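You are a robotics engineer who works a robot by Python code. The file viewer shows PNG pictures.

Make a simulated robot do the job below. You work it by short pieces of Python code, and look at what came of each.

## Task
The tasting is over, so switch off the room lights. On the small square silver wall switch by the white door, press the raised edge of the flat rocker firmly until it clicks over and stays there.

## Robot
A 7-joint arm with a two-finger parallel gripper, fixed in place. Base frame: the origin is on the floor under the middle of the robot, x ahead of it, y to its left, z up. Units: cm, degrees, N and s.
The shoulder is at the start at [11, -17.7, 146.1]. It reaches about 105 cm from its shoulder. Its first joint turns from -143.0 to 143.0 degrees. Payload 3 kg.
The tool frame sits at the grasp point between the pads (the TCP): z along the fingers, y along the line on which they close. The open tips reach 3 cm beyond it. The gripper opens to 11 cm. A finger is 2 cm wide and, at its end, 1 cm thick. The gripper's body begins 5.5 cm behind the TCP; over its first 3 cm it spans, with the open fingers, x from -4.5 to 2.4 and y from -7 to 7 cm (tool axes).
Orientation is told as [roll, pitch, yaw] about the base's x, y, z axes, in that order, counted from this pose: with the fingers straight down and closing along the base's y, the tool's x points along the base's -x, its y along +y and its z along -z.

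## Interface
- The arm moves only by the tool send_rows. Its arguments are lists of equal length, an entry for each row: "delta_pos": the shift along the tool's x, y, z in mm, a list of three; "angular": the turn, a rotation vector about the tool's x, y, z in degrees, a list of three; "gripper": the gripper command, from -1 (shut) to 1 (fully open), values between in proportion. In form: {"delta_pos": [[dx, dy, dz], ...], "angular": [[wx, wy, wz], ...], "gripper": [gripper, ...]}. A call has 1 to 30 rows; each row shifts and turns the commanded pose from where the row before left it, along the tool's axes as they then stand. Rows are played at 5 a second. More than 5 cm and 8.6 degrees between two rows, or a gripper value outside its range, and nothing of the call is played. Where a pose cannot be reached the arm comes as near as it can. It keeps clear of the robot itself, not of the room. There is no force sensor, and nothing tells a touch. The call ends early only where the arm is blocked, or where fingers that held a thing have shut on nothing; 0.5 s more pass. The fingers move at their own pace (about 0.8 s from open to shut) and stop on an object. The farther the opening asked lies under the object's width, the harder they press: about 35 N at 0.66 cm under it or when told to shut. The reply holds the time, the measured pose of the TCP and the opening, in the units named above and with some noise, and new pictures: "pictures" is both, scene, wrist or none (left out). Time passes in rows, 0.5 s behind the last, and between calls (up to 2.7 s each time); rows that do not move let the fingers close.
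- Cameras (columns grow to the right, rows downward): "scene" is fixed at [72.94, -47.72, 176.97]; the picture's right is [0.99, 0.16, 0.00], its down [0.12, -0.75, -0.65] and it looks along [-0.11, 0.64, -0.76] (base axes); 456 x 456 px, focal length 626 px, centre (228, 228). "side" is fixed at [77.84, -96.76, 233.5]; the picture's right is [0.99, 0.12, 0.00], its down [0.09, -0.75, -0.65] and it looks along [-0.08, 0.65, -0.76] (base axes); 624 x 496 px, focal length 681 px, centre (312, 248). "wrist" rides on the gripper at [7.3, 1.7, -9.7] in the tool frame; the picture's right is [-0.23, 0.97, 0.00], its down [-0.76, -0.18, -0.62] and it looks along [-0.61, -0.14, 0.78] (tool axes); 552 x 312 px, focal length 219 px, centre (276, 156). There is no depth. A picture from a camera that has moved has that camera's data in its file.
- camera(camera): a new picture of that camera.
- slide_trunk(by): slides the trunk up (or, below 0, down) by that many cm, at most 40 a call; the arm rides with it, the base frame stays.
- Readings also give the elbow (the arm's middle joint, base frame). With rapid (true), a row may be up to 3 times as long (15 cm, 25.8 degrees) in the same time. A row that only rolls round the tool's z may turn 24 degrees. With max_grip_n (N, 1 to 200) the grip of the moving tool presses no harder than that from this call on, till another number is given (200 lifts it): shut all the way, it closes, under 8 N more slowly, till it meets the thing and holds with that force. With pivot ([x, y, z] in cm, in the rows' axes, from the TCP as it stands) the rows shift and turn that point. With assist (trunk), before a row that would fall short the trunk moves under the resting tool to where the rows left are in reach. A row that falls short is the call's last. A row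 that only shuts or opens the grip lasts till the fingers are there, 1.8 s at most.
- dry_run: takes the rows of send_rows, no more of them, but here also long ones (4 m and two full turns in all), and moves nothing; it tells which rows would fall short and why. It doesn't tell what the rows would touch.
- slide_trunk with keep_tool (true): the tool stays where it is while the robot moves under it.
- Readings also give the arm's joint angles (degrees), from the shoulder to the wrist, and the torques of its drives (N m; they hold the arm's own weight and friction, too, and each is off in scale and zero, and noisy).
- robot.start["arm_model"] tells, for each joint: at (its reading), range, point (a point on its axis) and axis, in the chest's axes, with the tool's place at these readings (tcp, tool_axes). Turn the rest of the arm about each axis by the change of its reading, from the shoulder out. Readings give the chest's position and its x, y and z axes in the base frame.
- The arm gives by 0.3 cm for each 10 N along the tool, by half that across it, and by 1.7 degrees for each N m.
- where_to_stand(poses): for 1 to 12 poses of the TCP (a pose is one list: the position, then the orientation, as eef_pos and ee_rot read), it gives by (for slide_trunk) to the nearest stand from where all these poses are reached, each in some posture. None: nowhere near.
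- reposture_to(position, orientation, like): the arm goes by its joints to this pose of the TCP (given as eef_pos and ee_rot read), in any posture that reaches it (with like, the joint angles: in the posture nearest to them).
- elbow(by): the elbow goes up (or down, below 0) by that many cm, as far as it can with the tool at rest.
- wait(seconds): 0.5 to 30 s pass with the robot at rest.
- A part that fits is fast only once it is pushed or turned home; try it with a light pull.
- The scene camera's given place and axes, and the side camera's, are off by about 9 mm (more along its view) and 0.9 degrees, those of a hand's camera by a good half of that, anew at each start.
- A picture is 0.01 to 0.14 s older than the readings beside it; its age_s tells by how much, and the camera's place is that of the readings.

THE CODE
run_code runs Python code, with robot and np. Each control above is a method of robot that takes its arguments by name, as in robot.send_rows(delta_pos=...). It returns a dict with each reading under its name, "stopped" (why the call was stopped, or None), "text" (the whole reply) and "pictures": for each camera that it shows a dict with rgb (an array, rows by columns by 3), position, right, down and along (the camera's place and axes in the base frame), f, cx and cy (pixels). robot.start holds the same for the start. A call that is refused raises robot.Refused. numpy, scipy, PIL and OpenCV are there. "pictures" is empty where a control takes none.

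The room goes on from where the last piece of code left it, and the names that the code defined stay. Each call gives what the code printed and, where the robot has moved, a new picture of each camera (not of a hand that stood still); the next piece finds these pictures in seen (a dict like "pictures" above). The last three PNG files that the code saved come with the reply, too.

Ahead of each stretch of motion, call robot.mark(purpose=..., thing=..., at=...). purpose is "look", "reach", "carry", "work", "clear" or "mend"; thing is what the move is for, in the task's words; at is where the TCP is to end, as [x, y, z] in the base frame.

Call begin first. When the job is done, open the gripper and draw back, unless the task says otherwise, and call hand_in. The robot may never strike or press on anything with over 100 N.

Request:
begin()

```text
The code runs in /workdir/runs/start0.
time: 0.0
eef_pos: [68.98, -23.06, 120.6]
ee_rot: [0.1, 0.1, 0.0]
width: 11.0
joint angles: [63.8, 36.5, -36.3, 6.0, 21.2, -39.4, 18.3]
joint torques: [-0.57, 8.89, 3.99, 3.3, 0.03, -0.01, -0.03]
elbow: [48.21, -29.51, 141.19]
trunk travel left (down, up): [-76.8, 12.2]
chest position: [0.38, -0.16, 137.56]
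chest axes: [[1.0, 0.0, -0.002], [0.0, 1.0, 0.002], [0.002, -0.002, 1.0]]
at 0 s; pictures: scene, wrist, side
```

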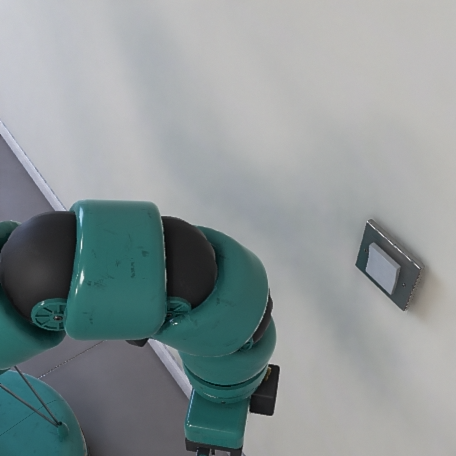

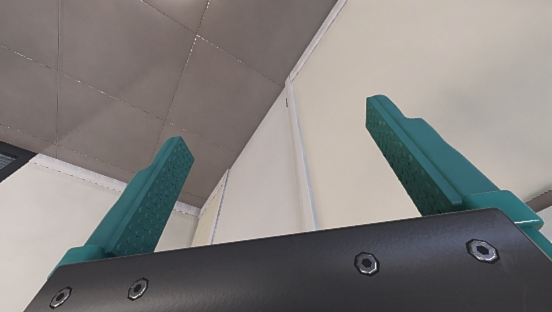

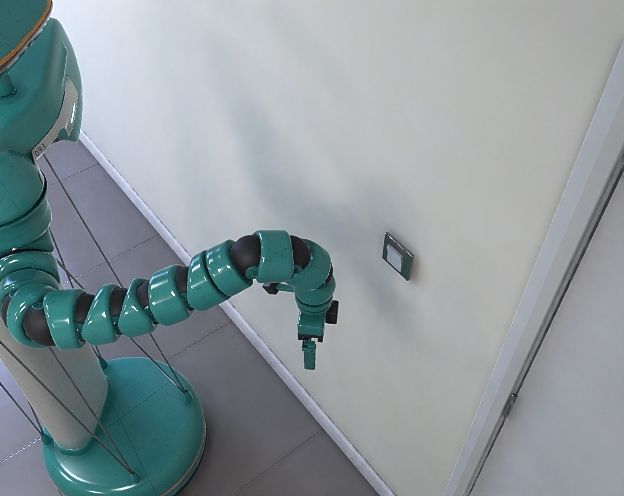

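```python
from PIL import Image
import cv2
S=robot.start
print(S.keys()); print(S['arm_model'])
P=S['pictures']
for k,v in P.items():
    print(k,{a:b for a,b in v.items() if a!='rgb'})
def crop(p,box,s,name):
    im=Image.fromarray(p['rgb'] if isinstance(p,dict) else p).crop(box)
    im.resize((im.width*s,im.height*s),Image.BICUBIC).save(name)
crop(P['scene'],(340,205,440,325),8,'a.png')
crop(P['side'],(370,222,430,292),14,'b.png')
```

```text
dict_keys(['stopped', 'text', 'time', 'eef_pos', 'ee_rot', 'width', 'joint angles', 'joint torques', 'elbow', 'trunk travel left (down, up)', 'chest position', 'chest axes', 'pictures', 'arm_model'])
{'at': [63.75, 36.5, -36.28, 5.99, 21.16, -39.43, 18.29], 'range': [[-141.0, 141.0], [-24.0, 37.0], [-36.0, 36.0], [-17.0, 37.0], [-164.0, 164.0], [-39.0, 39.0], [-172.0, 172.0]], 'point': [[10.71, -17.43, 8.57], [15.21, -26.52, -7.05], [23.56, -34.76, -3.08], [48.02, -29.22, 3.33], [53.46, -27.42, 6.42], [68.41, -22.51, 2.96], [68.43, -22.52, -3.04]], 'axis': [[0.002, -0.002, -1.0], [-2.6906, -1.3268, -0.0027], [0.2993, -0.603, -1.8833], [0.5134, -3.7536, 1.2834], [0.8351, 0.2768, 0.4754], [0.9383, -2.8495, 0.0106], [0.0025, -0.0029, -1.0]], 'slides': [False, False, False, False, False, False, False], 'tcp': [68.46, -22.56, -16.54], 'tool_axes': [[-1.0, 0.0012, -0.0025], [0.0012, 1.0, -0.0029], [0.0025, -0.0029, -1.0]]}
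scene {'position': array([ 72.94, -47.72, 176.97]), 'right': array([0.9866, 0.1632, 0.    ]), 'down': array([ 0.1238, -0.7481, -0.6519]), 'along': array([-0.1064,  0.6432, -0.7583]), 'f': 626.4, 'cx': 228.0, 'cy': 228.0, 'age_s': 0.061}
wrist {'position': array([ 61.6 , -21.25, 130.29]), 'right': array([0.2286, 0.9736, 0.0018]), 'down': array([ 0.7608, -0.1798,  0.6235]), 'along': array([ 0.6073, -0.1411, -0.7818]), 'f': 219.3, 'cx': 276.0, 'cy': 156.0, 'age_s': 0.04}
side {'position': array([ 77.84, -96.76, 233.5 ]), 'right': array([0.9922, 0.1244, 0.    ]), 'down': array([ 0.0943, -0.7518, -0.6526]), 'along': array([-0.0812,  0.6476, -0.7577]), 'f': 681.4, 'cx': 312.0, 'cy': 248.0, 'age_s': 0.098}
at 0 s; pictures: a.png, b.png
```

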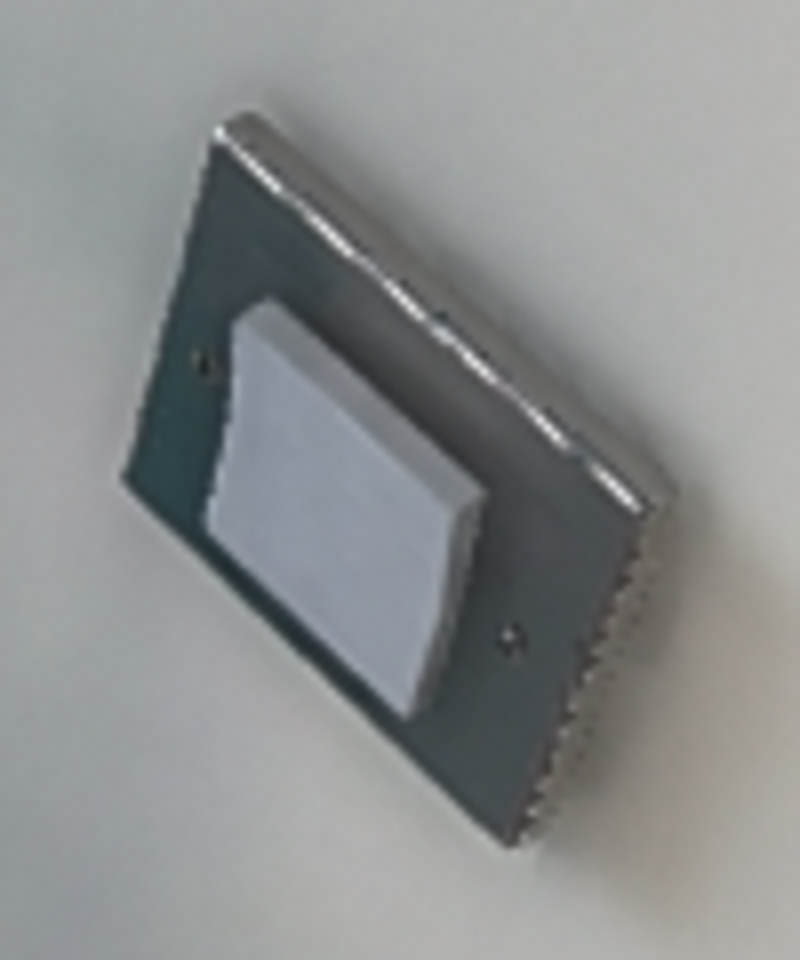

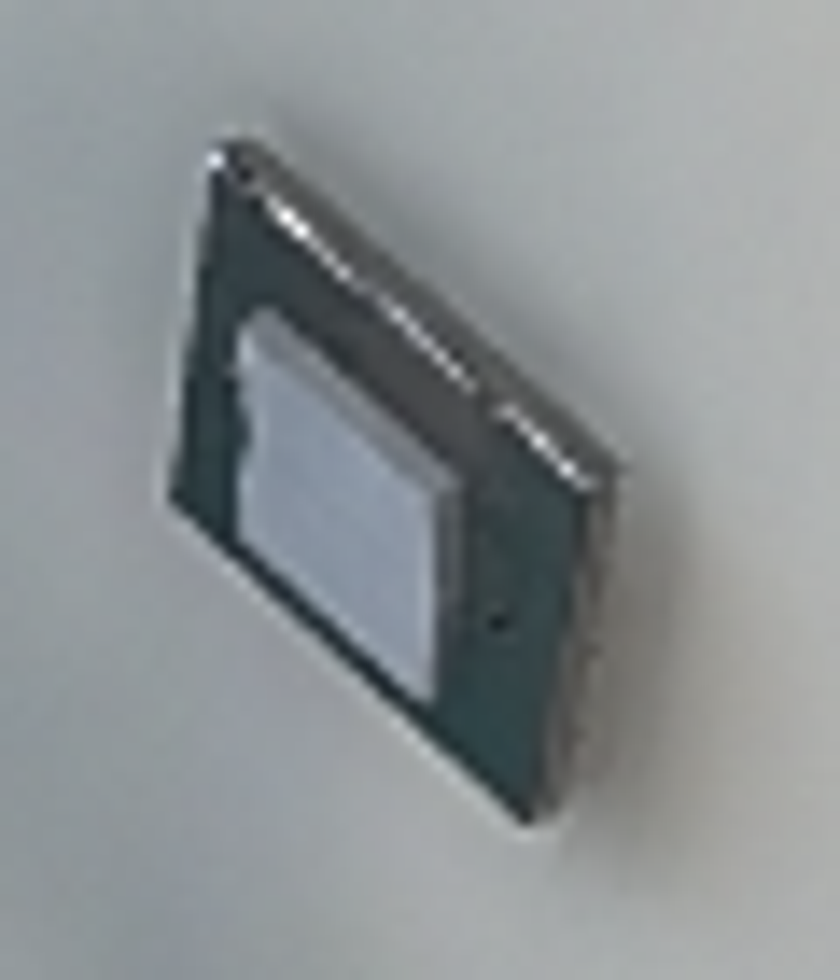

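```python
def avg(cam,n=8):
    L=[robot.camera(camera=cam)['pictures'][cam] for _ in range(n)]
    p=dict(L[0]); p['rgb']=np.clip(np.mean([l['rgb'].astype(float) for l in L],0)+.5,0,255).astype(np.uint8)
    for k in ('position','right','down','along'): p[k]=np.mean([l[k] for l in L],0)
    return p
A={c:avg(c) for c in ('scene','side','wrist')}
def ray(p,u,v):
    d=p['along']+p['right']*(u-p['cx'])/p['f']+p['down']*(v-p['cy'])/p['f']
    return np.array(p['position']),d/np.linalg.norm(d)
def proj(p,X):
    d=np.array(X)-p['position']
    return np.array([p['cx']+p['f']*(d@p['right'])/(d@p['along']),p['cy']+p['f']*(d@p['down'])/(d@p['along'])]).T
def tri(rs):
    M=np.zeros((3,3));b=np.zeros(3)
    for o,d in rs:
        Q=np.eye(3)-np.outer(d,d);M+=Q;b+=Q@o
    X=np.linalg.solve(M,b)
    return X,[np.linalg.norm(np.cross(X-o,d)) for o,d in rs]
def onz(r,z): 
    o,d=r; return o+d*(z-o[2])/d[2]
sc=np.array([[218,132],[647,515],[512,850],[122,479]])/8+[340,205]
sd=np.array([[215,158],[592,490],[530,828],[168,500]])/14+[370,222]
for a,b in zip(sc,sd): print(tri([ray(A['scene'],*a),ray(A['side'],*b)]))
for u,v in [(80,141),(160,236),(240,331),(320,426),(379,494)]: print('side floor',onz(ray(A['side'],u,v),0))
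for u,v in [(0,135),(52,208),(150,343),(186,396)]: print('scene floor',onz(ray(A['scene'],u,v),0))
crop(A['scene'],(340,205,440,325),8,'a.png')
crop(A['side'],(0,0,624,496),2,'b.png')
crop(A['scene'],(0,0,456,456),2,'c.png')
```

```text
(array([ 81.43429409,   5.29998927, 120.21171469]), [np.float64(0.8247624809167259), np.float64(0.824762480916725)])
(array([ 87.13026275,  -3.23761369, 122.9579563 ]), [np.float64(0.8599319133644471), np.float64(0.8599319133644496)])
(array([ 86.68784696,  -5.09907534, 117.18371078]), [np.float64(0.8382272314731155), np.float64(0.8382272314731259)])
(array([ 80.83702678,   0.17737213, 117.86118623]), [np.float64(0.8332101841790487), np.float64(0.833210184179039)])
side floor [-76.76209323 161.00053208   0.        ]
side floor [-17.34613095 101.34380722   0.        ]
side floor [29.15535967 54.65388545  0.        ]
side floor [66.54021104 17.11754493  0.        ]
side floor [89.68877048 -5.45335298  0.        ]
scene floor [-56.51087925 138.17244413   0.        ]
scene floor [-20.06003023 101.35310464   0.        ]
scene floor [31.31203013 50.14675455  0.        ]
scene floor [46.51257359 34.13636269  0.        ]
at 0 s; pictures: a.png, b.png, c.png
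```

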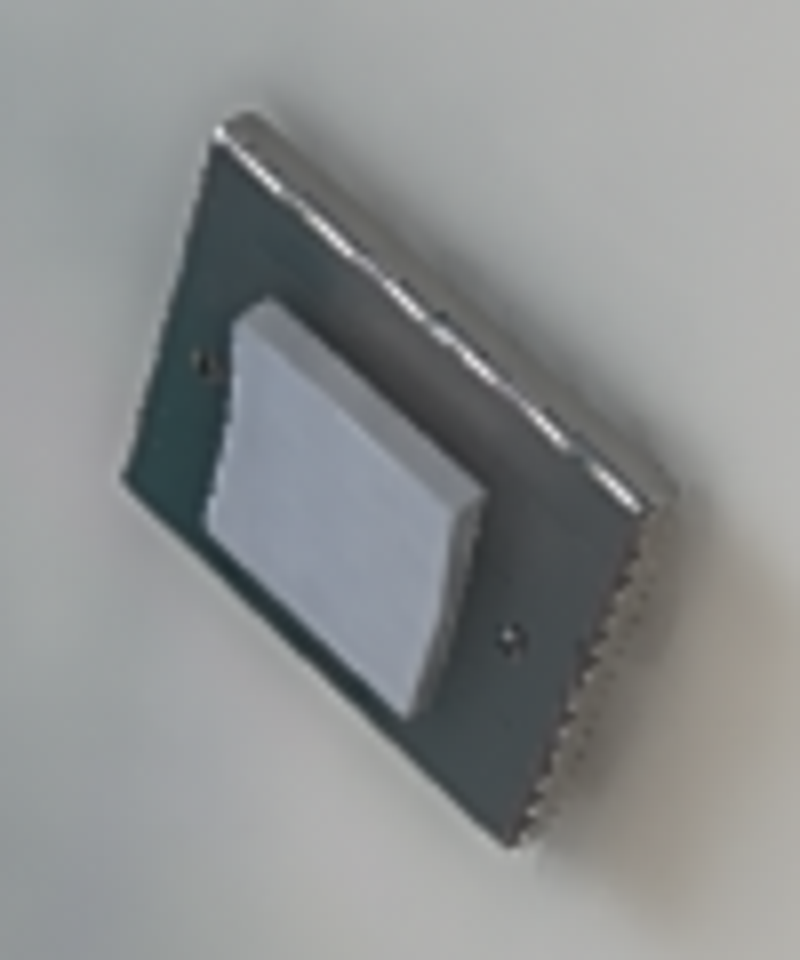

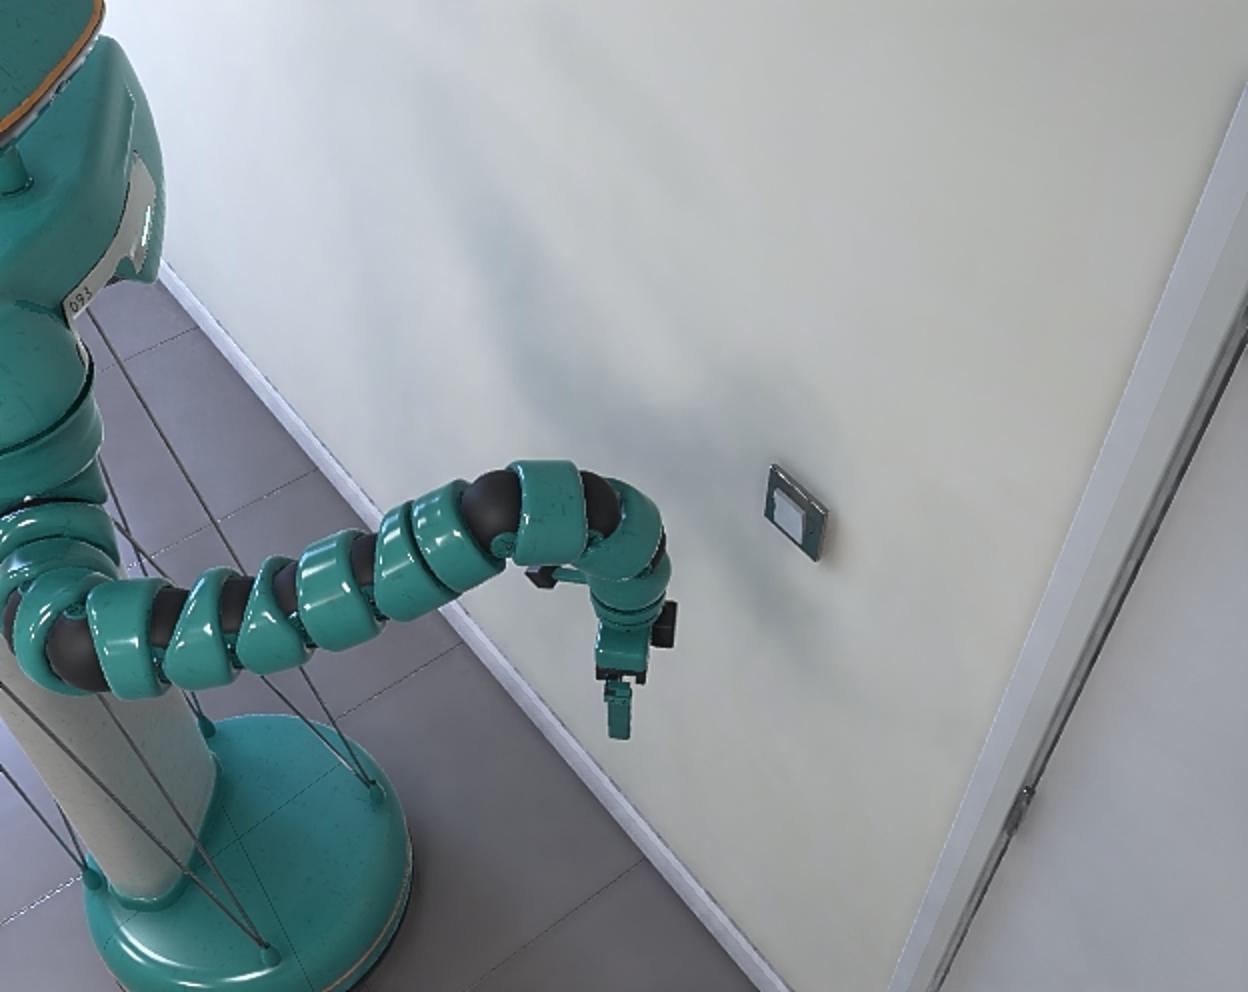

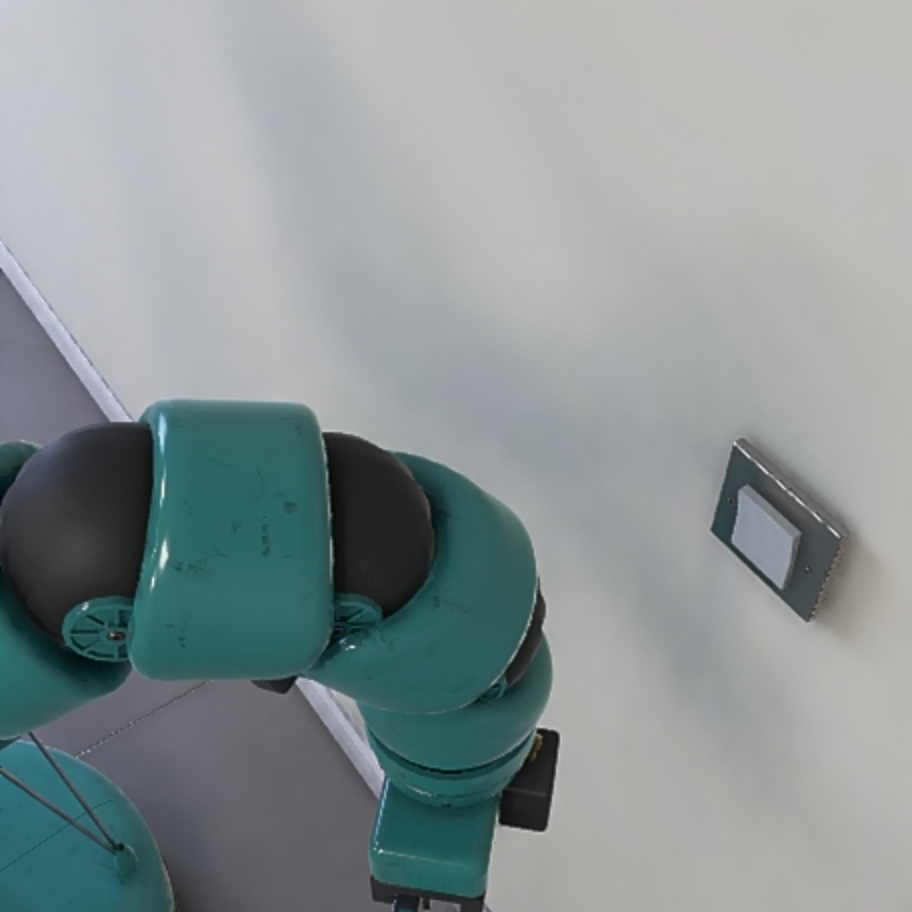

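```python
from scipy.optimize import least_squares
from scipy.spatial.transform import Rotation as Rot
def frame(yaw):
    a=np.radians(yaw); n=np.array([np.cos(a),np.sin(a),0]); r=np.array([np.sin(a),-np.cos(a),0]); return n,r,np.array([0,0,1.])
def corners(c,yaw,w,h):
    n,r,u=frame(yaw); return np.array([c-r*w/2+u*h/2,c+r*w/2+u*h/2,c+r*w/2-u*h/2,c-r*w/2-u*h/2])
fit={}
for cam,px in (('scene',sc),('side',sd)):
    f=lambda q:(proj(A[cam],corners(q[:3],q[3],8.6,8.6))-px).ravel()
    s=least_squares(f,[83,0,120,45]); print(cam,s.x,s.fun.round(2)); fit[cam]=s.x
q=fit['scene']; n,r,u=frame(q[3]); c=q[:3]
def onplane(rr,p0,nn):
    o,d=rr; return o+d*((p0-o)@nn)/(d@nn)
def loc(X): return np.array([(X-c)@r,(X-c)@u,-(X-c)@n]).round(2)
T=lambda a:np.array(a)/8+[340,205]
for nm,a in dict(baseTL=(270,297),baseTR=(488,492),screwL=(205,362),screwR=(512,640),baseBR=(425,712),baseMR=(462,602)).items():
    print(nm,loc(onplane(ray(A['scene'],*T(a)),c,n)))
for nm,a,sg in [('TL',(234,322),-1),('ML',(229,425),-1),('BL',(205,527),-1),('TR',(452,517),1),('MR',(440,615),1),('BR',(407,720),1)]:
    print(nm,[loc(onplane(ray(A['scene'],*T(a)),c+sg*r*w,r)) for w in (2.2,2.3)])
im=A['scene']['rgb'][235:305,358:410].astype(float)
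im=np.clip((im-70)*2.4,0,255).astype(np.uint8)
crop(im,(0,0,52,70),14,'a.png')
```

```text
scene [ 84.20565442   0.23229079 116.90032403  44.49335891] [-0.28 -0.17 -0.27 -0.49  0.11  0.24  0.5   0.49]
side [ 84.43334158   2.42549964 116.98143751  45.13802448] [-0.07 -0.09 -0.17 -0.37 -0.    0.11  0.25  0.38]
baseTL [-2.6   2.11  0.  ]
baseTR [1.9  2.15 0.  ]
screwL [-3.43 -0.29  0.  ]
screwR [ 3.07 -0.18  0.  ]
baseBR [ 2.12 -3.16  0.  ]
baseMR [ 2.09 -0.34  0.  ]
TL [array([-2.2 ,  2.83,  1.28]), array([-2.3 ,  2.63,  1.14])]
ML [array([-2.2 , -0.05,  0.71]), array([-2.3 , -0.26,  0.57])]
BL [array([-2.2 , -2.72,  0.6 ]), array([-2.3 , -2.94,  0.46])]
TR [array([2.2 , 2.8 , 1.21]), array([2.3 , 3.04, 1.37])]
MR [array([ 2.2 , -0.03,  0.65]), array([2.3 , 0.22, 0.82])]
BR [array([ 2.2 , -2.81,  0.56]), array([ 2.3 , -2.55,  0.73])]
at 0 s; pictures: a.png
```

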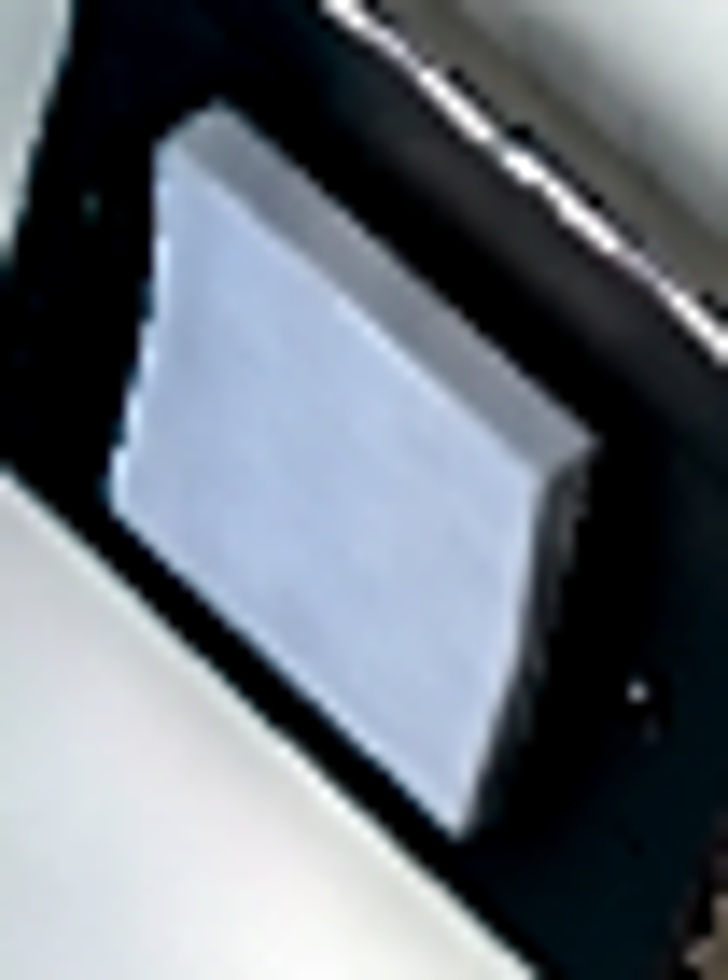

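```python
R0=np.diag([-1.,1,-1])
def Rof(e): return Rot.from_euler('xyz',e,degrees=True).as_matrix()@R0
def rows(p0,Ra,poses,grips):
    dp=[];an=[];p=np.array(p0,float);R=Ra
    for pp,RR in poses:
        dp.append((R.T@(pp-p)*10).tolist()); an.append(Rot.from_matrix(R.T@RR).as_rotvec(degrees=True).tolist()); p=pp;R=RR
    return dict(delta_pos=dp,angular=an,gripper=[float(g) for g in grips])
def line(p0,Ra,p1,Rb,N,ease=True):
    w=Rot.from_matrix(Ra.T@Rb).as_rotvec(); out=[]
    for i in range(1,N+1):
        t=i/N; s=(1-np.cos(np.pi*t))/2 if ease else t
        out.append((np.array(p0)+(np.array(p1)-np.array(p0))*s,Ra@Rot.from_rotvec(w*s).as_matrix()))
    return out
n,r,u=frame(45)
p0=np.array(S['eef_pos']);Ra=Rof(S['ee_rot'])
tgt=np.array([84,0,120.])
for pit in (-90,-80,-70):
    Rb=Rof([0,pit,45]); p1=tgt-14*Rb[:,2]
    rw=rows(p0,Ra,line(p0,Ra,p1,Rb,20),np.linspace(0.9,-1,20))
    print(pit,p1,robot.dry_run(**rw)['text'])
    rw2=rows(p0,Ra,line(p0,Ra,p1,Rb,20)+line(p1,Rb,tgt-1*Rb[:,2],Rb,6),[-1]*26)
    print(robot.dry_run(**rw2)['text'])
```

```text
-90 [ 74.10050506  -9.89949494 120.        ] would fall short: row 2, 3, 4, 5, 6, 7, 8, 9, 10, 11, 12, 13, 14, 15, 16, 17, 18 (row 2: joint 2, 3, 6 at its end (1 is at the shoulder); short by 0.4 cm and 2.0 degrees; another posture of the arm reaches the last pose; with assist the robot looks for a place from which the rows are in reach)
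would fall short: row 2, 3, 4, 5, 6, 7, 8, 9, 10, 11, 12, 13, 14, 15, 16, 17, 18, 21, 22, 23, 24, 25 (row 2: joint 2, 3, 6 at its end (1 is at the shoulder); short by 0.4 cm and 2.0 degrees; another posture of the arm reaches the last pose; with assist the robot looks for a place from which the rows are in reach)
-80 [ 74.25090064  -9.74909936 122.43107449] would fall short: row 2, 3, 4, 5, 6, 7, 8, 9, 10, 11, 12, 13, 14, 15, 16, 17, 18 (row 2: joint 2, 3, 6 at its end (1 is at the shoulder); short by 0.3 cm and 2.0 degrees; another posture of the arm reaches the last pose; with assist the robot looks for a place from which the rows are in reach)
would fall short: row 2, 3, 4, 5, 6, 7, 8, 9, 10, 11, 12, 13, 14, 15, 16, 17, 18, 21, 22, 23, 24, 25 (row 2: joint 2, 3, 6 at its end (1 is at the shoulder); short by 0.3 cm and 2.0 degrees; another posture of the arm reaches the last pose; with assist the robot looks for a place from which the rows are in reach)
-70 [ 74.69751766  -9.30248234 124.78828201] would fall short: row 2, 3, 4, 5, 6, 7, 8, 9, 10, 11, 12, 13, 14, 15, 16, 17, 18 (row 2: joint 2, 3, 6 at its end (1 is at the shoulder); short by 0.3 cm and 2.0 degrees; another posture of the arm reaches the last pose; with assist the robot looks for a place from which the rows are in reach)
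would fall short: row 2, 3, 4, 5, 6, 7, 8, 9, 10, 11, 12, 13, 14, 15, 16, 17, 18, 22, 23 (row 2: joint 2, 3, 6 at its end (1 is at the shoulder); short by 0.3 cm and 2.0 degrees; another posture of the arm reaches the last pose; with assist the robot looks for a place from which the rows are in reach)
at 0 s; pictures: scene, wrist, side
```

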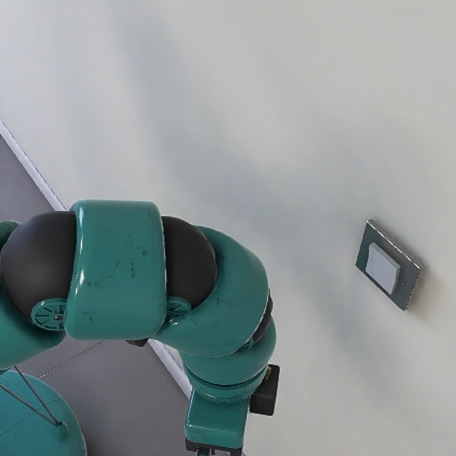

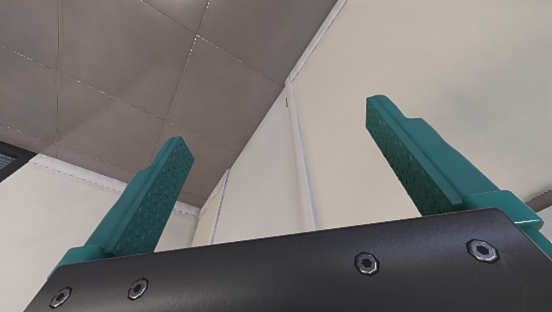

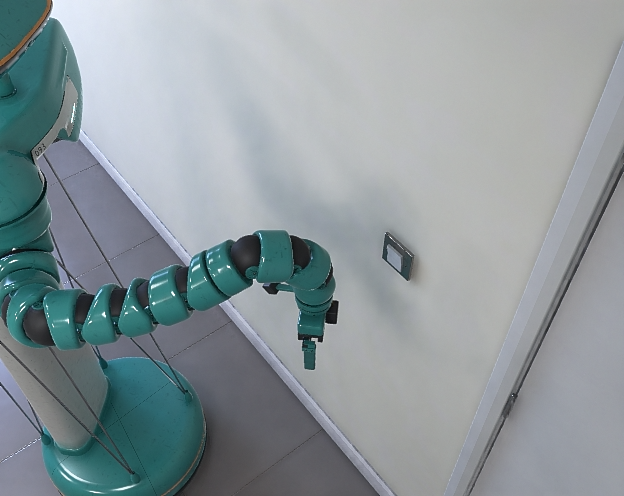

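```python
for pit in (-90,-80,-70):
    Rb=Rof([0,pit,45])
    poses=[list(tgt-d*Rb[:,2])+[0,pit,45] for d in (15,10,6,3,0)]
    print(pit,robot.where_to_stand(poses=poses)['text'])
M=S['arm_model']
ch=np.array(S['chest position']);CA=np.array(S['chest axes']).T
def fk(qq,dz=0):
    Rr=np.eye(3);t=np.zeros(3);pts=[]
    for i in range(7):
        Ri=Rot.from_rotvec(np.array(M['axis'][i])*np.radians(qq[i]-M['at'][i])).as_matrix();pt=np.array(M['point'][i])
        pts.append(CA@(Rr@pt+t)+ch+[0,0,dz])
        t=t+Rr@(pt-Ri@pt);Rr=Rr@Ri
    return CA@(Rr@np.array(M['tcp'])+t)+ch+[0,0,dz],CA@Rr@np.array(M['tool_axes']).T,np.array(pts)
rg=np.array(M['range'])
def ik(p,R,q0,dz=0,w=0.02):
    def f(qq):
        pp,RR,_=fk(qq,dz); return np.r_[pp-p,Rot.from_matrix(RR@R.T).as_rotvec(degrees=True)*.5,w*(qq-rg.mean(1))/(rg[:,1]-rg[:,0])*10]
    s=least_squares(f,np.clip(q0,rg[:,0]+.01,rg[:,1]-.01),bounds=(rg[:,0],rg[:,1])); return s.x,np.linalg.norm(s.fun[:6])
np.set_printoptions(precision=2,suppress=True,linewidth=160)
rng=np.random.default_rng(0)
for dz in (0,-10,-20):
  for pit in (-90,-75):
    Rb=Rof([0,pit,45])
    for d in (15,3):
        sols=[]
        for k in range(8):
            qq,e=ik(tgt-d*Rb[:,2],Rb,np.array(M['at']) if k==0 else rng.uniform(rg[:,0],rg[:,1]),dz)
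            if e<.3 and not any(np.abs(qq-s_).max()<5 for s_ in sols): sols.append(qq); print(dz,pit,d,k,qq,round(e,2))
```

```text
-90 by: 0.0
-80 by: 0.0
-70 by: 0.0
0 -90 15 1 [ 26.45  33.33 -20.51 -17.   -33.31  22.7   21.39] 0.0
0 -90 15 5 [-50.77  15.36  36.     4.38 -49.17  19.78  90.82] 0.0
0 -90 15 6 [ 17.44  13.81   8.61  29.01  79.18 -24.21 -17.74] 0.0
0 -90 3 0 [ 58.26  15.23 -35.17   6.59  42.48 -15.17 -81.34] 0.0
0 -90 3 3 [  7.89  16.05   3.99  23.41  67.14 -22.54 -31.88] 0.0
0 -90 3 5 [-24.53  16.6   13.66  13.46 -92.47  13.26 115.85] 0.0
0 -75 15 2 [ -13.78   37.     31.69  -17.     68.09  -21.29 -142.94] 0.3
0 -75 15 4 [ -19.46   15.34   20.65   18.93 -104.46   20.28  145.51] 0.0
0 -75 15 6 [ 15.17  18.13  10.01  29.85  76.85 -30.92  -1.79] 0.0
0 -75 3 0 [ 56.95  24.42 -36.     4.02  37.16 -13.96 -54.75] 0.0
0 -75 3 2 [  4.22  18.29   6.43  24.6   59.74 -28.49 -18.82] 0.0
0 -75 3 3 [ -24.96   18.76   14.53   11.66 -109.43   16.77  125.97] 0.0
-10 -90 15 1 [ 18.25  18.51   8.12  30.48  76.81 -26.93   0.67] 0.0
-10 -90 15 2 [-17.56  15.76  20.    20.59 -98.96  17.15 147.52] 0.0
-10 -90 3 0 [ 58.58  24.41 -36.     5.    55.28 -12.9  -67.03] 0.0
-10 -90 3 1 [ -38.94   30.02   36.     -3.95   93.21  -26.16 -106.1 ] 0.0
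-10 -90 3 2 [  7.05  19.73   4.71  25.03  62.96 -25.34 -15.7 ] 0.0
-10 -90 3 5 [ -23.49   20.15   13.85   13.59 -104.16   15.43  128.78] 0.0
-10 -75 15 4 [ -18.51   21.26   19.39   17.77 -111.54   24.61  150.76] 0.0
-10 -75 3 0 [ 57.32  30.92 -36.     6.01  41.47 -16.31 -35.84] 0.0
-10 -75 3 2 [ -21.74   22.8    12.72   11.67 -119.99   19.56  135.02] 0.0
-10 -75 3 3 [  5.2   22.31   5.39  24.64  58.95 -31.4  -10.2 ] 0.0
-20 -90 15 2 [ -17.27   21.82   18.92   18.96 -106.19   21.26  153.39] 0.0
-20 -90 15 4 [ 19.04  23.47   6.71  29.56  76.15 -29.27   9.94] 0.0
-20 -90 3 0 [ 56.83  29.04 -36.    10.45  40.31 -16.74 -31.63] 0.0
-20 -90 3 1 [  7.93  24.02   3.42  24.43  60.1  -27.69  -7.69] 0.0
-20 -90 3 7 [ -20.45   24.72   11.47   12.46 -114.67   17.6   136.07] 0.0
-20 -75 15 1 [ 18.99  27.8    4.36  26.45  75.18 -35.54   9.57] 0.0
-20 -75 15 6 [ -13.93   27.42   13.89   15.59 -122.34   27.81  152.63] 0.0
-20 -75 3 0 [  7.73  26.82   2.41  22.82  56.12 -33.28  -6.58] 0.0
-20 -75 3 3 [ -17.12   27.51    8.88   10.07 -128.92   21.3   139.61] 0.0
at 0 s; pictures: scene, wrist, side
```

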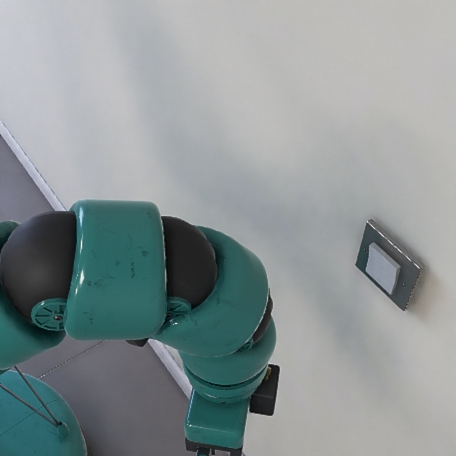

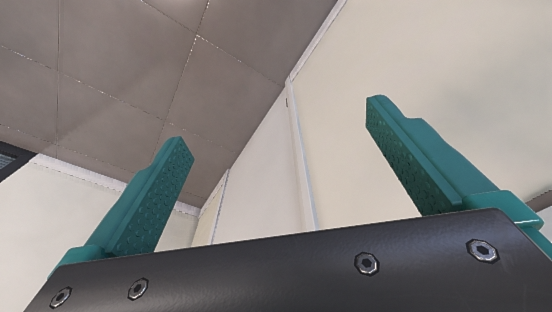

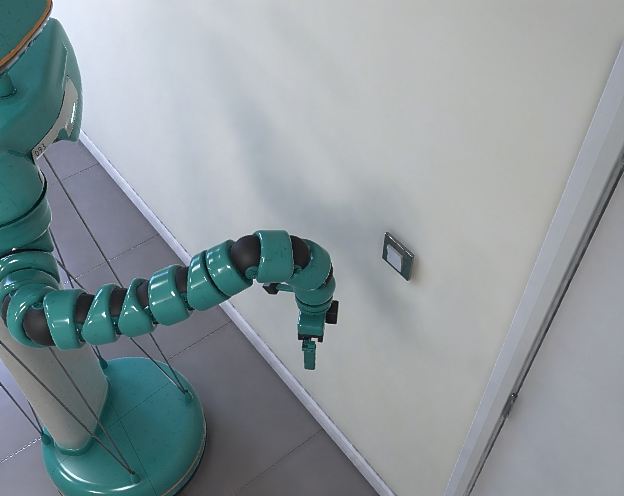

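```python
q0=np.array(M['at'])
Rb=Rof([0,-90,45])
q1,e=ik(tgt-15*n,Rb,np.array([17,14,8.6,29,79,-24,-18.]))
path=[]
for t in np.linspace(0,1,21):
    pp,RR,pts=fk(q0+(q1-q0)*t); path.append((pp,RR))
    print(round(t,2),pp,'z',RR[:,2],'wall',round((tgt-pp)@n,1),((tgt-pts)@n).min().round(1))
print(pts)
ps=path[1:]+line(path[-1][0],Rb,tgt-1*n,Rb,7,False)
print(robot.dry_run(**rows(p0,Ra,ps,[-1]*len(ps)))['text'])
```

```text
0.0 [ 68.81 -22.69 120.84] z [ 0. -0. -1.] wall 26.8 26.8
0.05 [ 71.5  -20.88 122.53] z [ 0.09  0.13 -0.99] wall 23.6 25.7
0.1 [ 73.98 -19.45 124.32] z [ 0.18  0.24 -0.95] wall 20.8 24.9
0.15 [ 76.22 -18.41 126.09] z [ 0.27  0.35 -0.9 ] wall 18.5 24.4
0.2 [ 78.23 -17.75 127.76] z [ 0.34  0.44 -0.83] wall 16.6 24.1
0.25 [ 80.   -17.44 129.23] z [ 0.41  0.52 -0.75] wall 15.2 24.0
0.3 [ 81.52 -17.41 130.45] z [ 0.47  0.58 -0.67] wall 14.1 24.1
0.35 [ 82.77 -17.62 131.36] z [ 0.53  0.62 -0.58] wall 13.3 24.3
0.4 [ 83.77 -17.97 131.94] z [ 0.58  0.65 -0.49] wall 12.9 24.6
0.45 [ 84.48 -18.39 132.19] z [ 0.62  0.67 -0.41] wall 12.7 25.0
0.5 [ 84.92 -18.79 132.1 ] z [ 0.66  0.67 -0.33] wall 12.6 25.4
0.55 [ 85.06 -19.1  131.71] z [ 0.69  0.67 -0.27] wall 12.8 25.8
0.6 [ 84.91 -19.26 131.05] z [ 0.72  0.66 -0.2 ] wall 13.0 26.2
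0.65 [ 84.48 -19.2  130.16] z [ 0.74  0.66 -0.15] wall 13.2 26.6
0.7 [ 83.75 -18.88 129.07] z [ 0.75  0.65 -0.11] wall 13.5 26.9
0.75 [ 82.74 -18.26 127.83] z [ 0.76  0.65 -0.07] wall 13.8 27.2
0.8 [ 81.45 -17.33 126.45] z [ 0.76  0.65 -0.04] wall 14.1 27.5
0.85 [ 79.87 -16.09 124.97] z [ 0.76  0.65 -0.02] wall 14.3 27.8
0.9 [ 78.01 -14.53 123.4 ] z [ 0.75  0.66 -0.  ] wall 14.5 28.0
0.95 [ 75.86 -12.69 121.74] z [0.73 0.68 0.  ] wall 14.7 28.2
1.0 [ 73.39 -10.61 120.  ] z [0.71 0.71 0.  ] wall 15.0 28.5
[[ 11.11 -17.61 146.07]
 [ 20.74 -20.63 130.43]
 [ 29.33 -19.3  121.61]
 [ 45.38 -32.27 105.98]
 [ 48.1  -32.24 111.9 ]
 [ 59.61 -24.4  120.  ]
 [ 63.85 -20.15 120.  ]]
every row is in reach
at 0 s; pictures: scene, wrist, side
```

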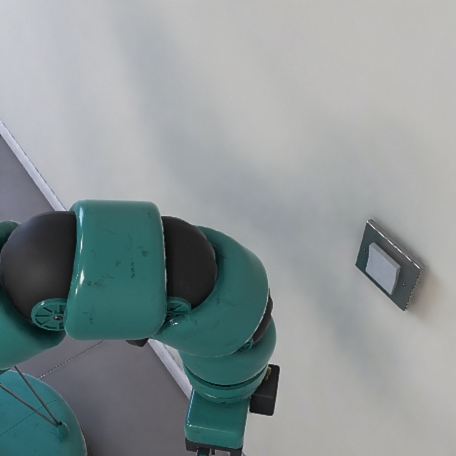

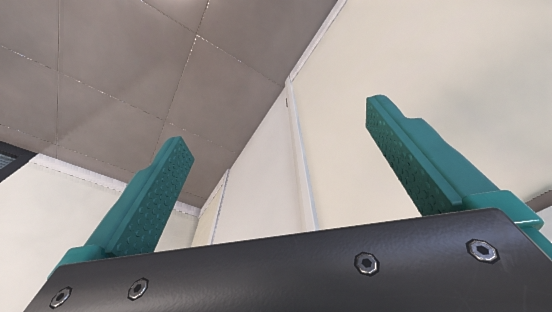

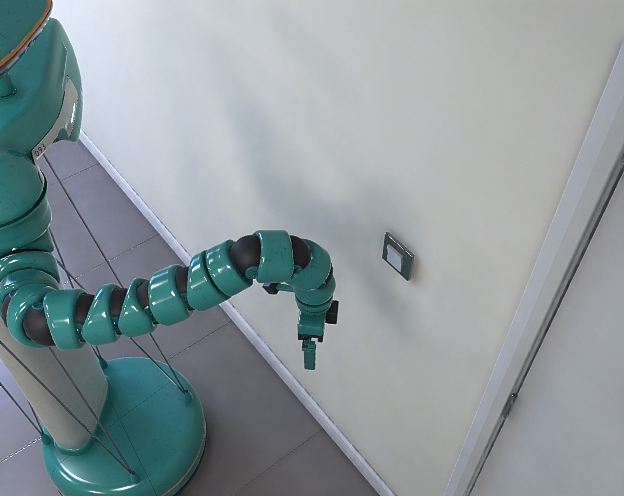

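```python
def mk(k,d,N=20):
    p1=tgt-d*n; out=[]
    pa=fk(q0)[0];pb=fk(q1)[0]
    for i in range(1,N+1):
        t=i/N; s=0.3*t+0.7*(1-np.cos(np.pi*t))/2
        pp,RR,_=fk(q0+(q1-q0)*s)
        bow=pp-(pa+(pb-pa)*s)
        bn=(bow@n)*n
        out.append((p0+(p1-p0)*s+k[0]*bn+k[1]*(bow@r)*r+k[2]*bow[2]*u,RR))
    return out
for d in (14,):
  for k in [(1,1,1),(.85,.75,.75),(.85,.5,.5),(.85,.25,.25),(.85,0,0),(.85,.5,0),(.85,0,.5),(.85,.75,.25),(.85,.25,.75)]:
    ps=mk(k,d); ps=ps+line(ps[-1][0],Rb,tgt-0*n,Rb,10,False)
    print(d,k,robot.dry_run(**rows(p0,Ra,ps,[-1]*len(ps)))['text'][:170])
```

```text
14 (1, 1, 1) every row is in reach
14 (0.85, 0.75, 0.75) every row is in reach
14 (0.85, 0.5, 0.5) every row is in reach
14 (0.85, 0.25, 0.25) every row is in reach
14 (0.85, 0, 0) every row is in reach
14 (0.85, 0.5, 0) every row is in reach
14 (0.85, 0, 0.5) every row is in reach
14 (0.85, 0.75, 0.25) every row is in reach
14 (0.85, 0.25, 0.75) every row is in reach
at 0 s; pictures: scene, wrist, side
```

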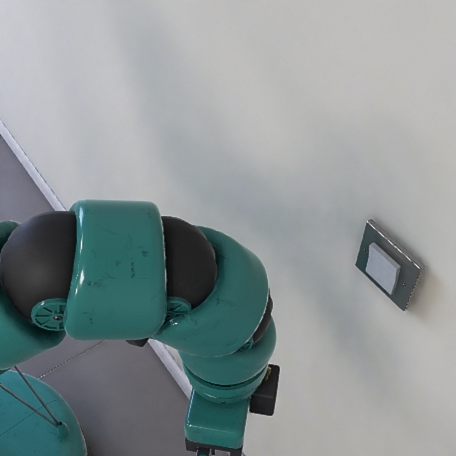

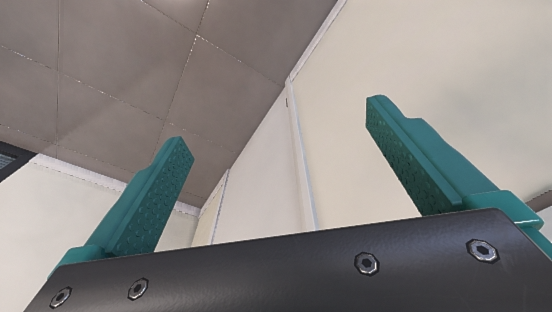

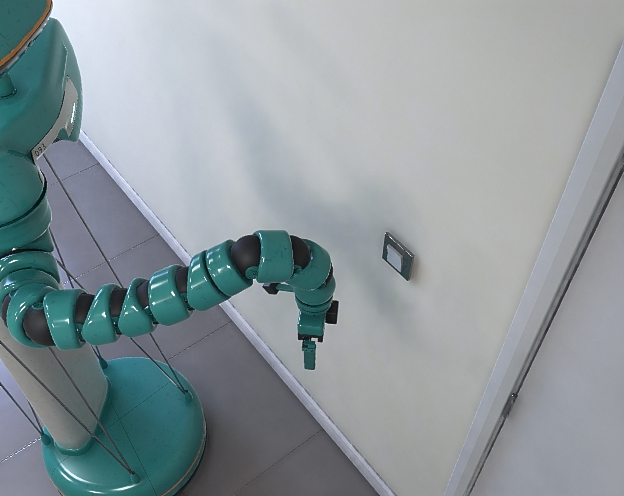

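```python
ps=mk((.8,.25,.25),14)
print([round((tgt-p)@n,1) for p,_ in ps])
g=np.clip(np.linspace(0.85,-2,20),-1,1)
rw=rows(p0,Ra,ps,g)
print(np.linalg.norm(rw['angular'],axis=1).max(),np.linalg.norm(rw['delta_pos'],axis=1).max())
dr=robot.dry_run(**rw)['text'];print(dr)
if dr.startswith('every') and np.linalg.norm(rw['angular'],axis=1).max()<8.6:
    robot.mark(purpose='reach',thing='raised edge of the rocker of the wall switch',at=ps[-1][0].tolist())
    o=robot.send_rows(**rw); print(o['text']); cmd=ps[-1]
```

```text
[np.float64(25.8), np.float64(24.4), np.float64(22.6), np.float64(20.7), np.float64(18.8), np.float64(17.1), np.float64(15.8), np.float64(14.8), np.float64(14.2), np.float64(13.9), np.float64(13.8), np.float64(13.8), np.float64(13.9), np.float64(13.9), np.float64(14.0), np.float64(14.0), np.float64(14.0), np.float64(14.0), np.float64(14.0), np.float64(14.0)]
8.853780270658367 19.360640523557564
every row is in reach
at 0 s; pictures: scene, wrist, side
```

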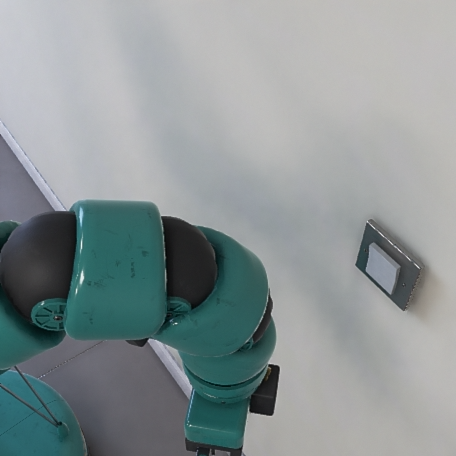

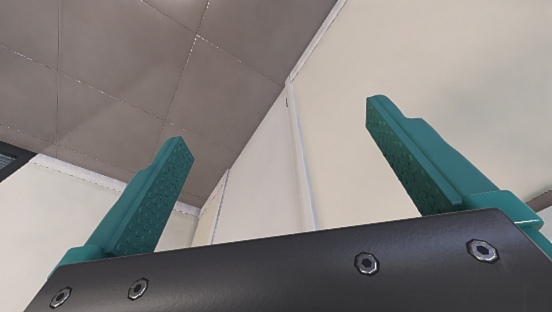

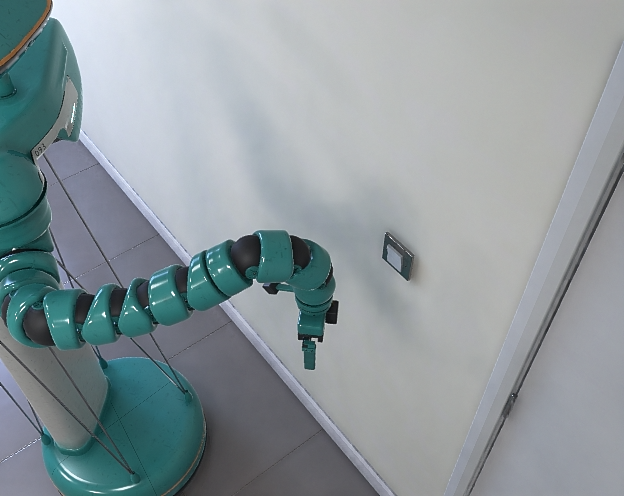

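```python
ps=mk((.8,.25,.25),14,23)
g=np.clip(np.linspace(0.85,-2,23),-1,1)
rw=rows(p0,Ra,ps,g)
dr=robot.dry_run(**rw)['text'];print(dr)
if dr.startswith('every') and np.linalg.norm(rw['angular'],axis=1).max()<8.6:
    robot.mark(purpose='reach',thing='raised edge of the rocker of the wall switch',at=ps[-1][0].tolist())
    o=robot.send_rows(**rw); print(o['text']); cmd=ps[-1]
```

```text
every row is in reach
time: 5.6
eef_pos: [73.9, -9.8, 120.06]
ee_rot: [3.6, -89.9, 41.1]
width: 0.0
joint angles: [31.1, 7.7, -25.0, 26.4, 33.1, -30.1, -57.4]
joint torques: [-0.87, 12.81, -5.87, 1.73, 1.89, 0.7, 0.01]
elbow: [40.93, -16.91, 109.03]
joints allow a turn about the tool's z of: [240.0, -130.0]
trunk travel left (down, up): [-76.8, 12.2]
chest position: [0.12, -0.18, 137.63]
chest axes: [[1.0, 0.0, -0.0017], [0.0, 1.0, 0.0014], [0.0017, -0.0014, 1.0]]
at 6 s; pictures: scene, wrist, side
```

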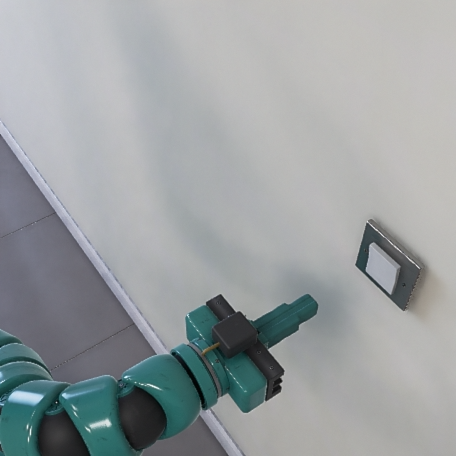

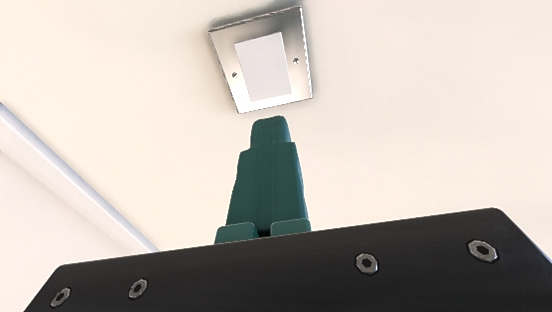

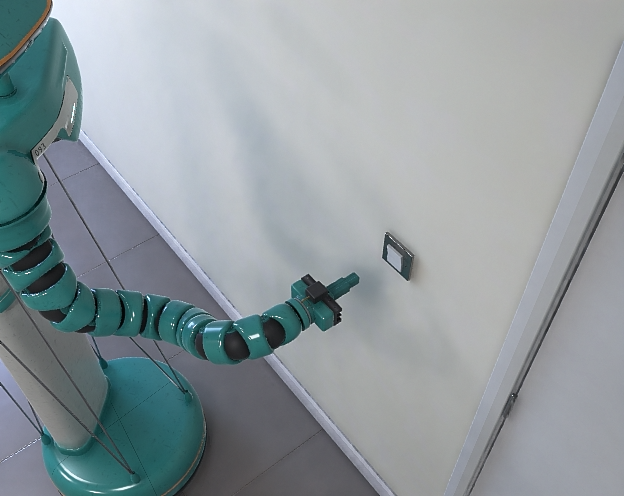

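```python
B={c:avg(c,6) for c in ('scene','side','wrist')}
oB=o
print({a:b for a,b in B['wrist'].items() if a!='rgb'})
crop(B['wrist'],(195,0,325,150),7,'a.png')
crop(B['scene'],(250,270,340,360),10,'b.png')
crop(B['side'],(320,255,380,315),14,'c.png')
Rm=Rof(o['ee_rot']);pm=np.array(o['eef_pos']);print(Rm)
for cam in B:
    print(cam,[proj(B[cam],pm+Rm@np.array([x,y,3])) for x in (-1,1) for y in (-1,1)])
```

```text
{'position': array([ 65.83, -15.54, 112.84]), 'right': array([-0.68,  0.69,  0.23]), 'down': array([-0.32, -0.56,  0.76]), 'along': array([0.66, 0.45, 0.6 ]), 'f': 219.3, 'cx': 276.0, 'cy': 156.0, 'age_s': 0.047}
[[-0.   -0.7   0.71]
 [-0.    0.71  0.7 ]
 [-1.    0.   -0.  ]]
scene [array([322.61, 297.87]), array([310.55, 285.44]), array([320.5 , 308.22]), array([308.73, 295.9 ])]
side [array([359.32, 280.74]), array([353.2, 274.8]), array([358.81, 286.58]), array([352.75, 280.66])]
wrist [array([266.64, 139.12]), array([294.81, 133.61]), array([258.78, 114.01]), array([289.25, 107.5 ])]
at 6 s; pictures: a.png, b.png, c.png
```

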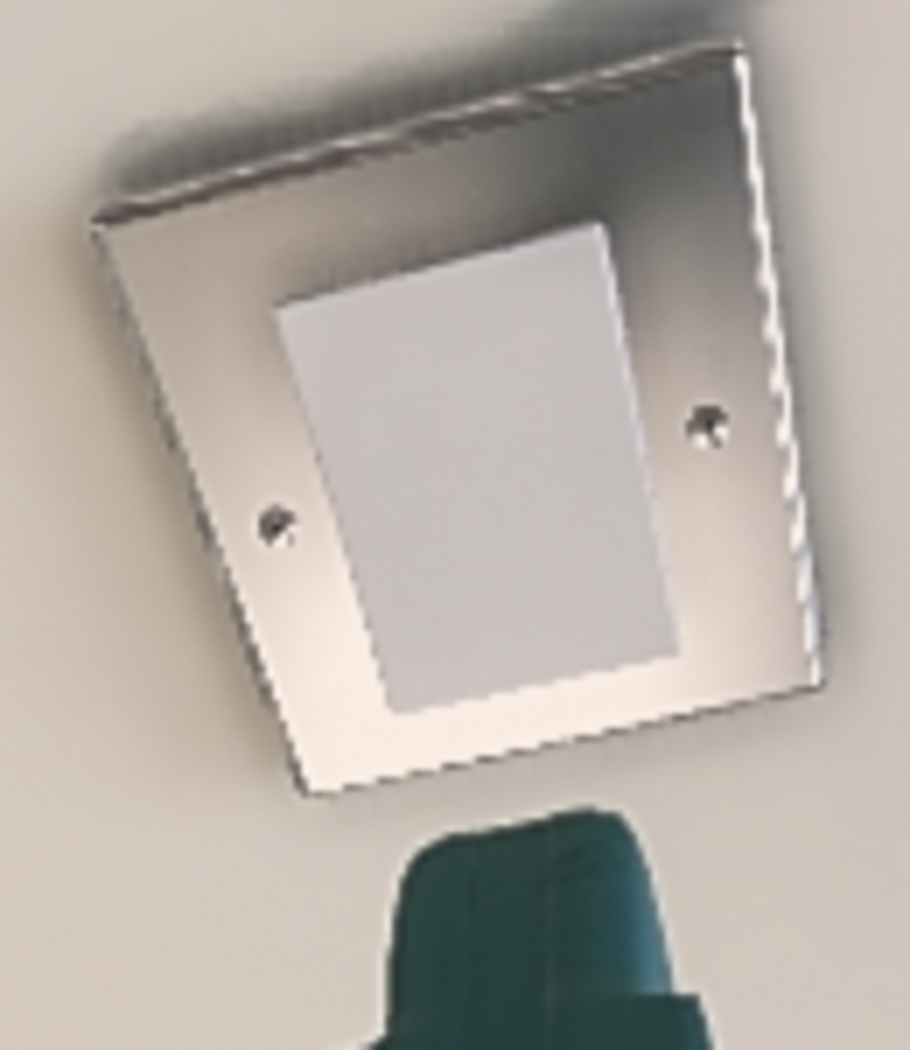

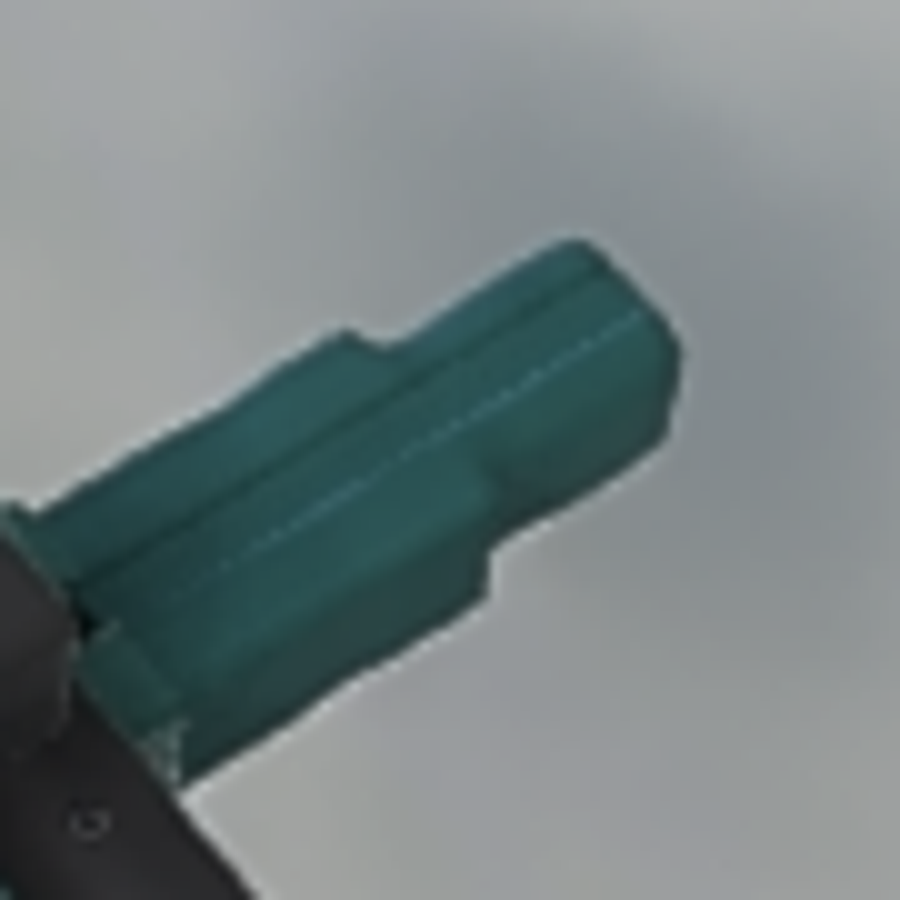

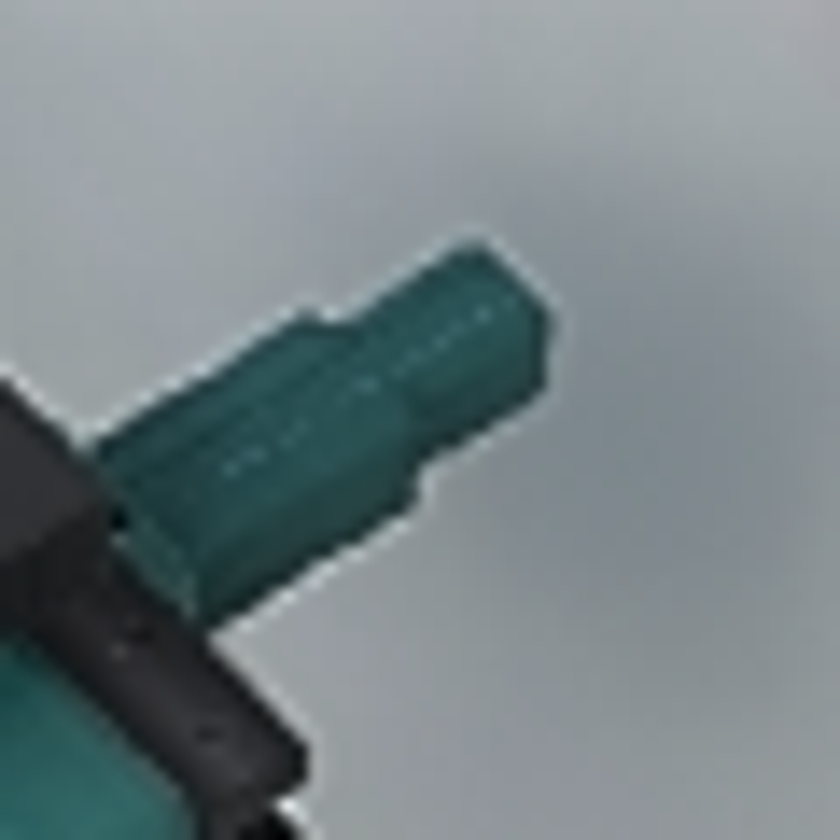

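```python
crop(A['wrist'],(140,120,220,200),11,'a.png')
crop(A['wrist'],(345,80,425,160),11,'b.png')
crop(A['side'],(285,320,345,380),14,'c.png')
for cam in ('wrist','side'):
    print(cam,[(x,y,proj(A[cam],p0+Ra@np.array([x,y,3]))) for x in (-1,1) for y in (-5.5,5.5)])
```

```text
wrist [(-1, -5.5, array([204.66, 152.8 ])), (-1, 5.5, array([359.14, 122.68])), (1, -5.5, array([192.04, 130.06])), (1, 5.5, array([359.21,  94.49]))]
side [(-1, -5.5, array([315.5 , 369.37])), (-1, 5.5, array([321.99, 322.81])), (1, -5.5, array([305.31, 368.25])), (1, 5.5, array([312.32, 321.8 ]))]
at 6 s; pictures: a.png, b.png, c.png
```

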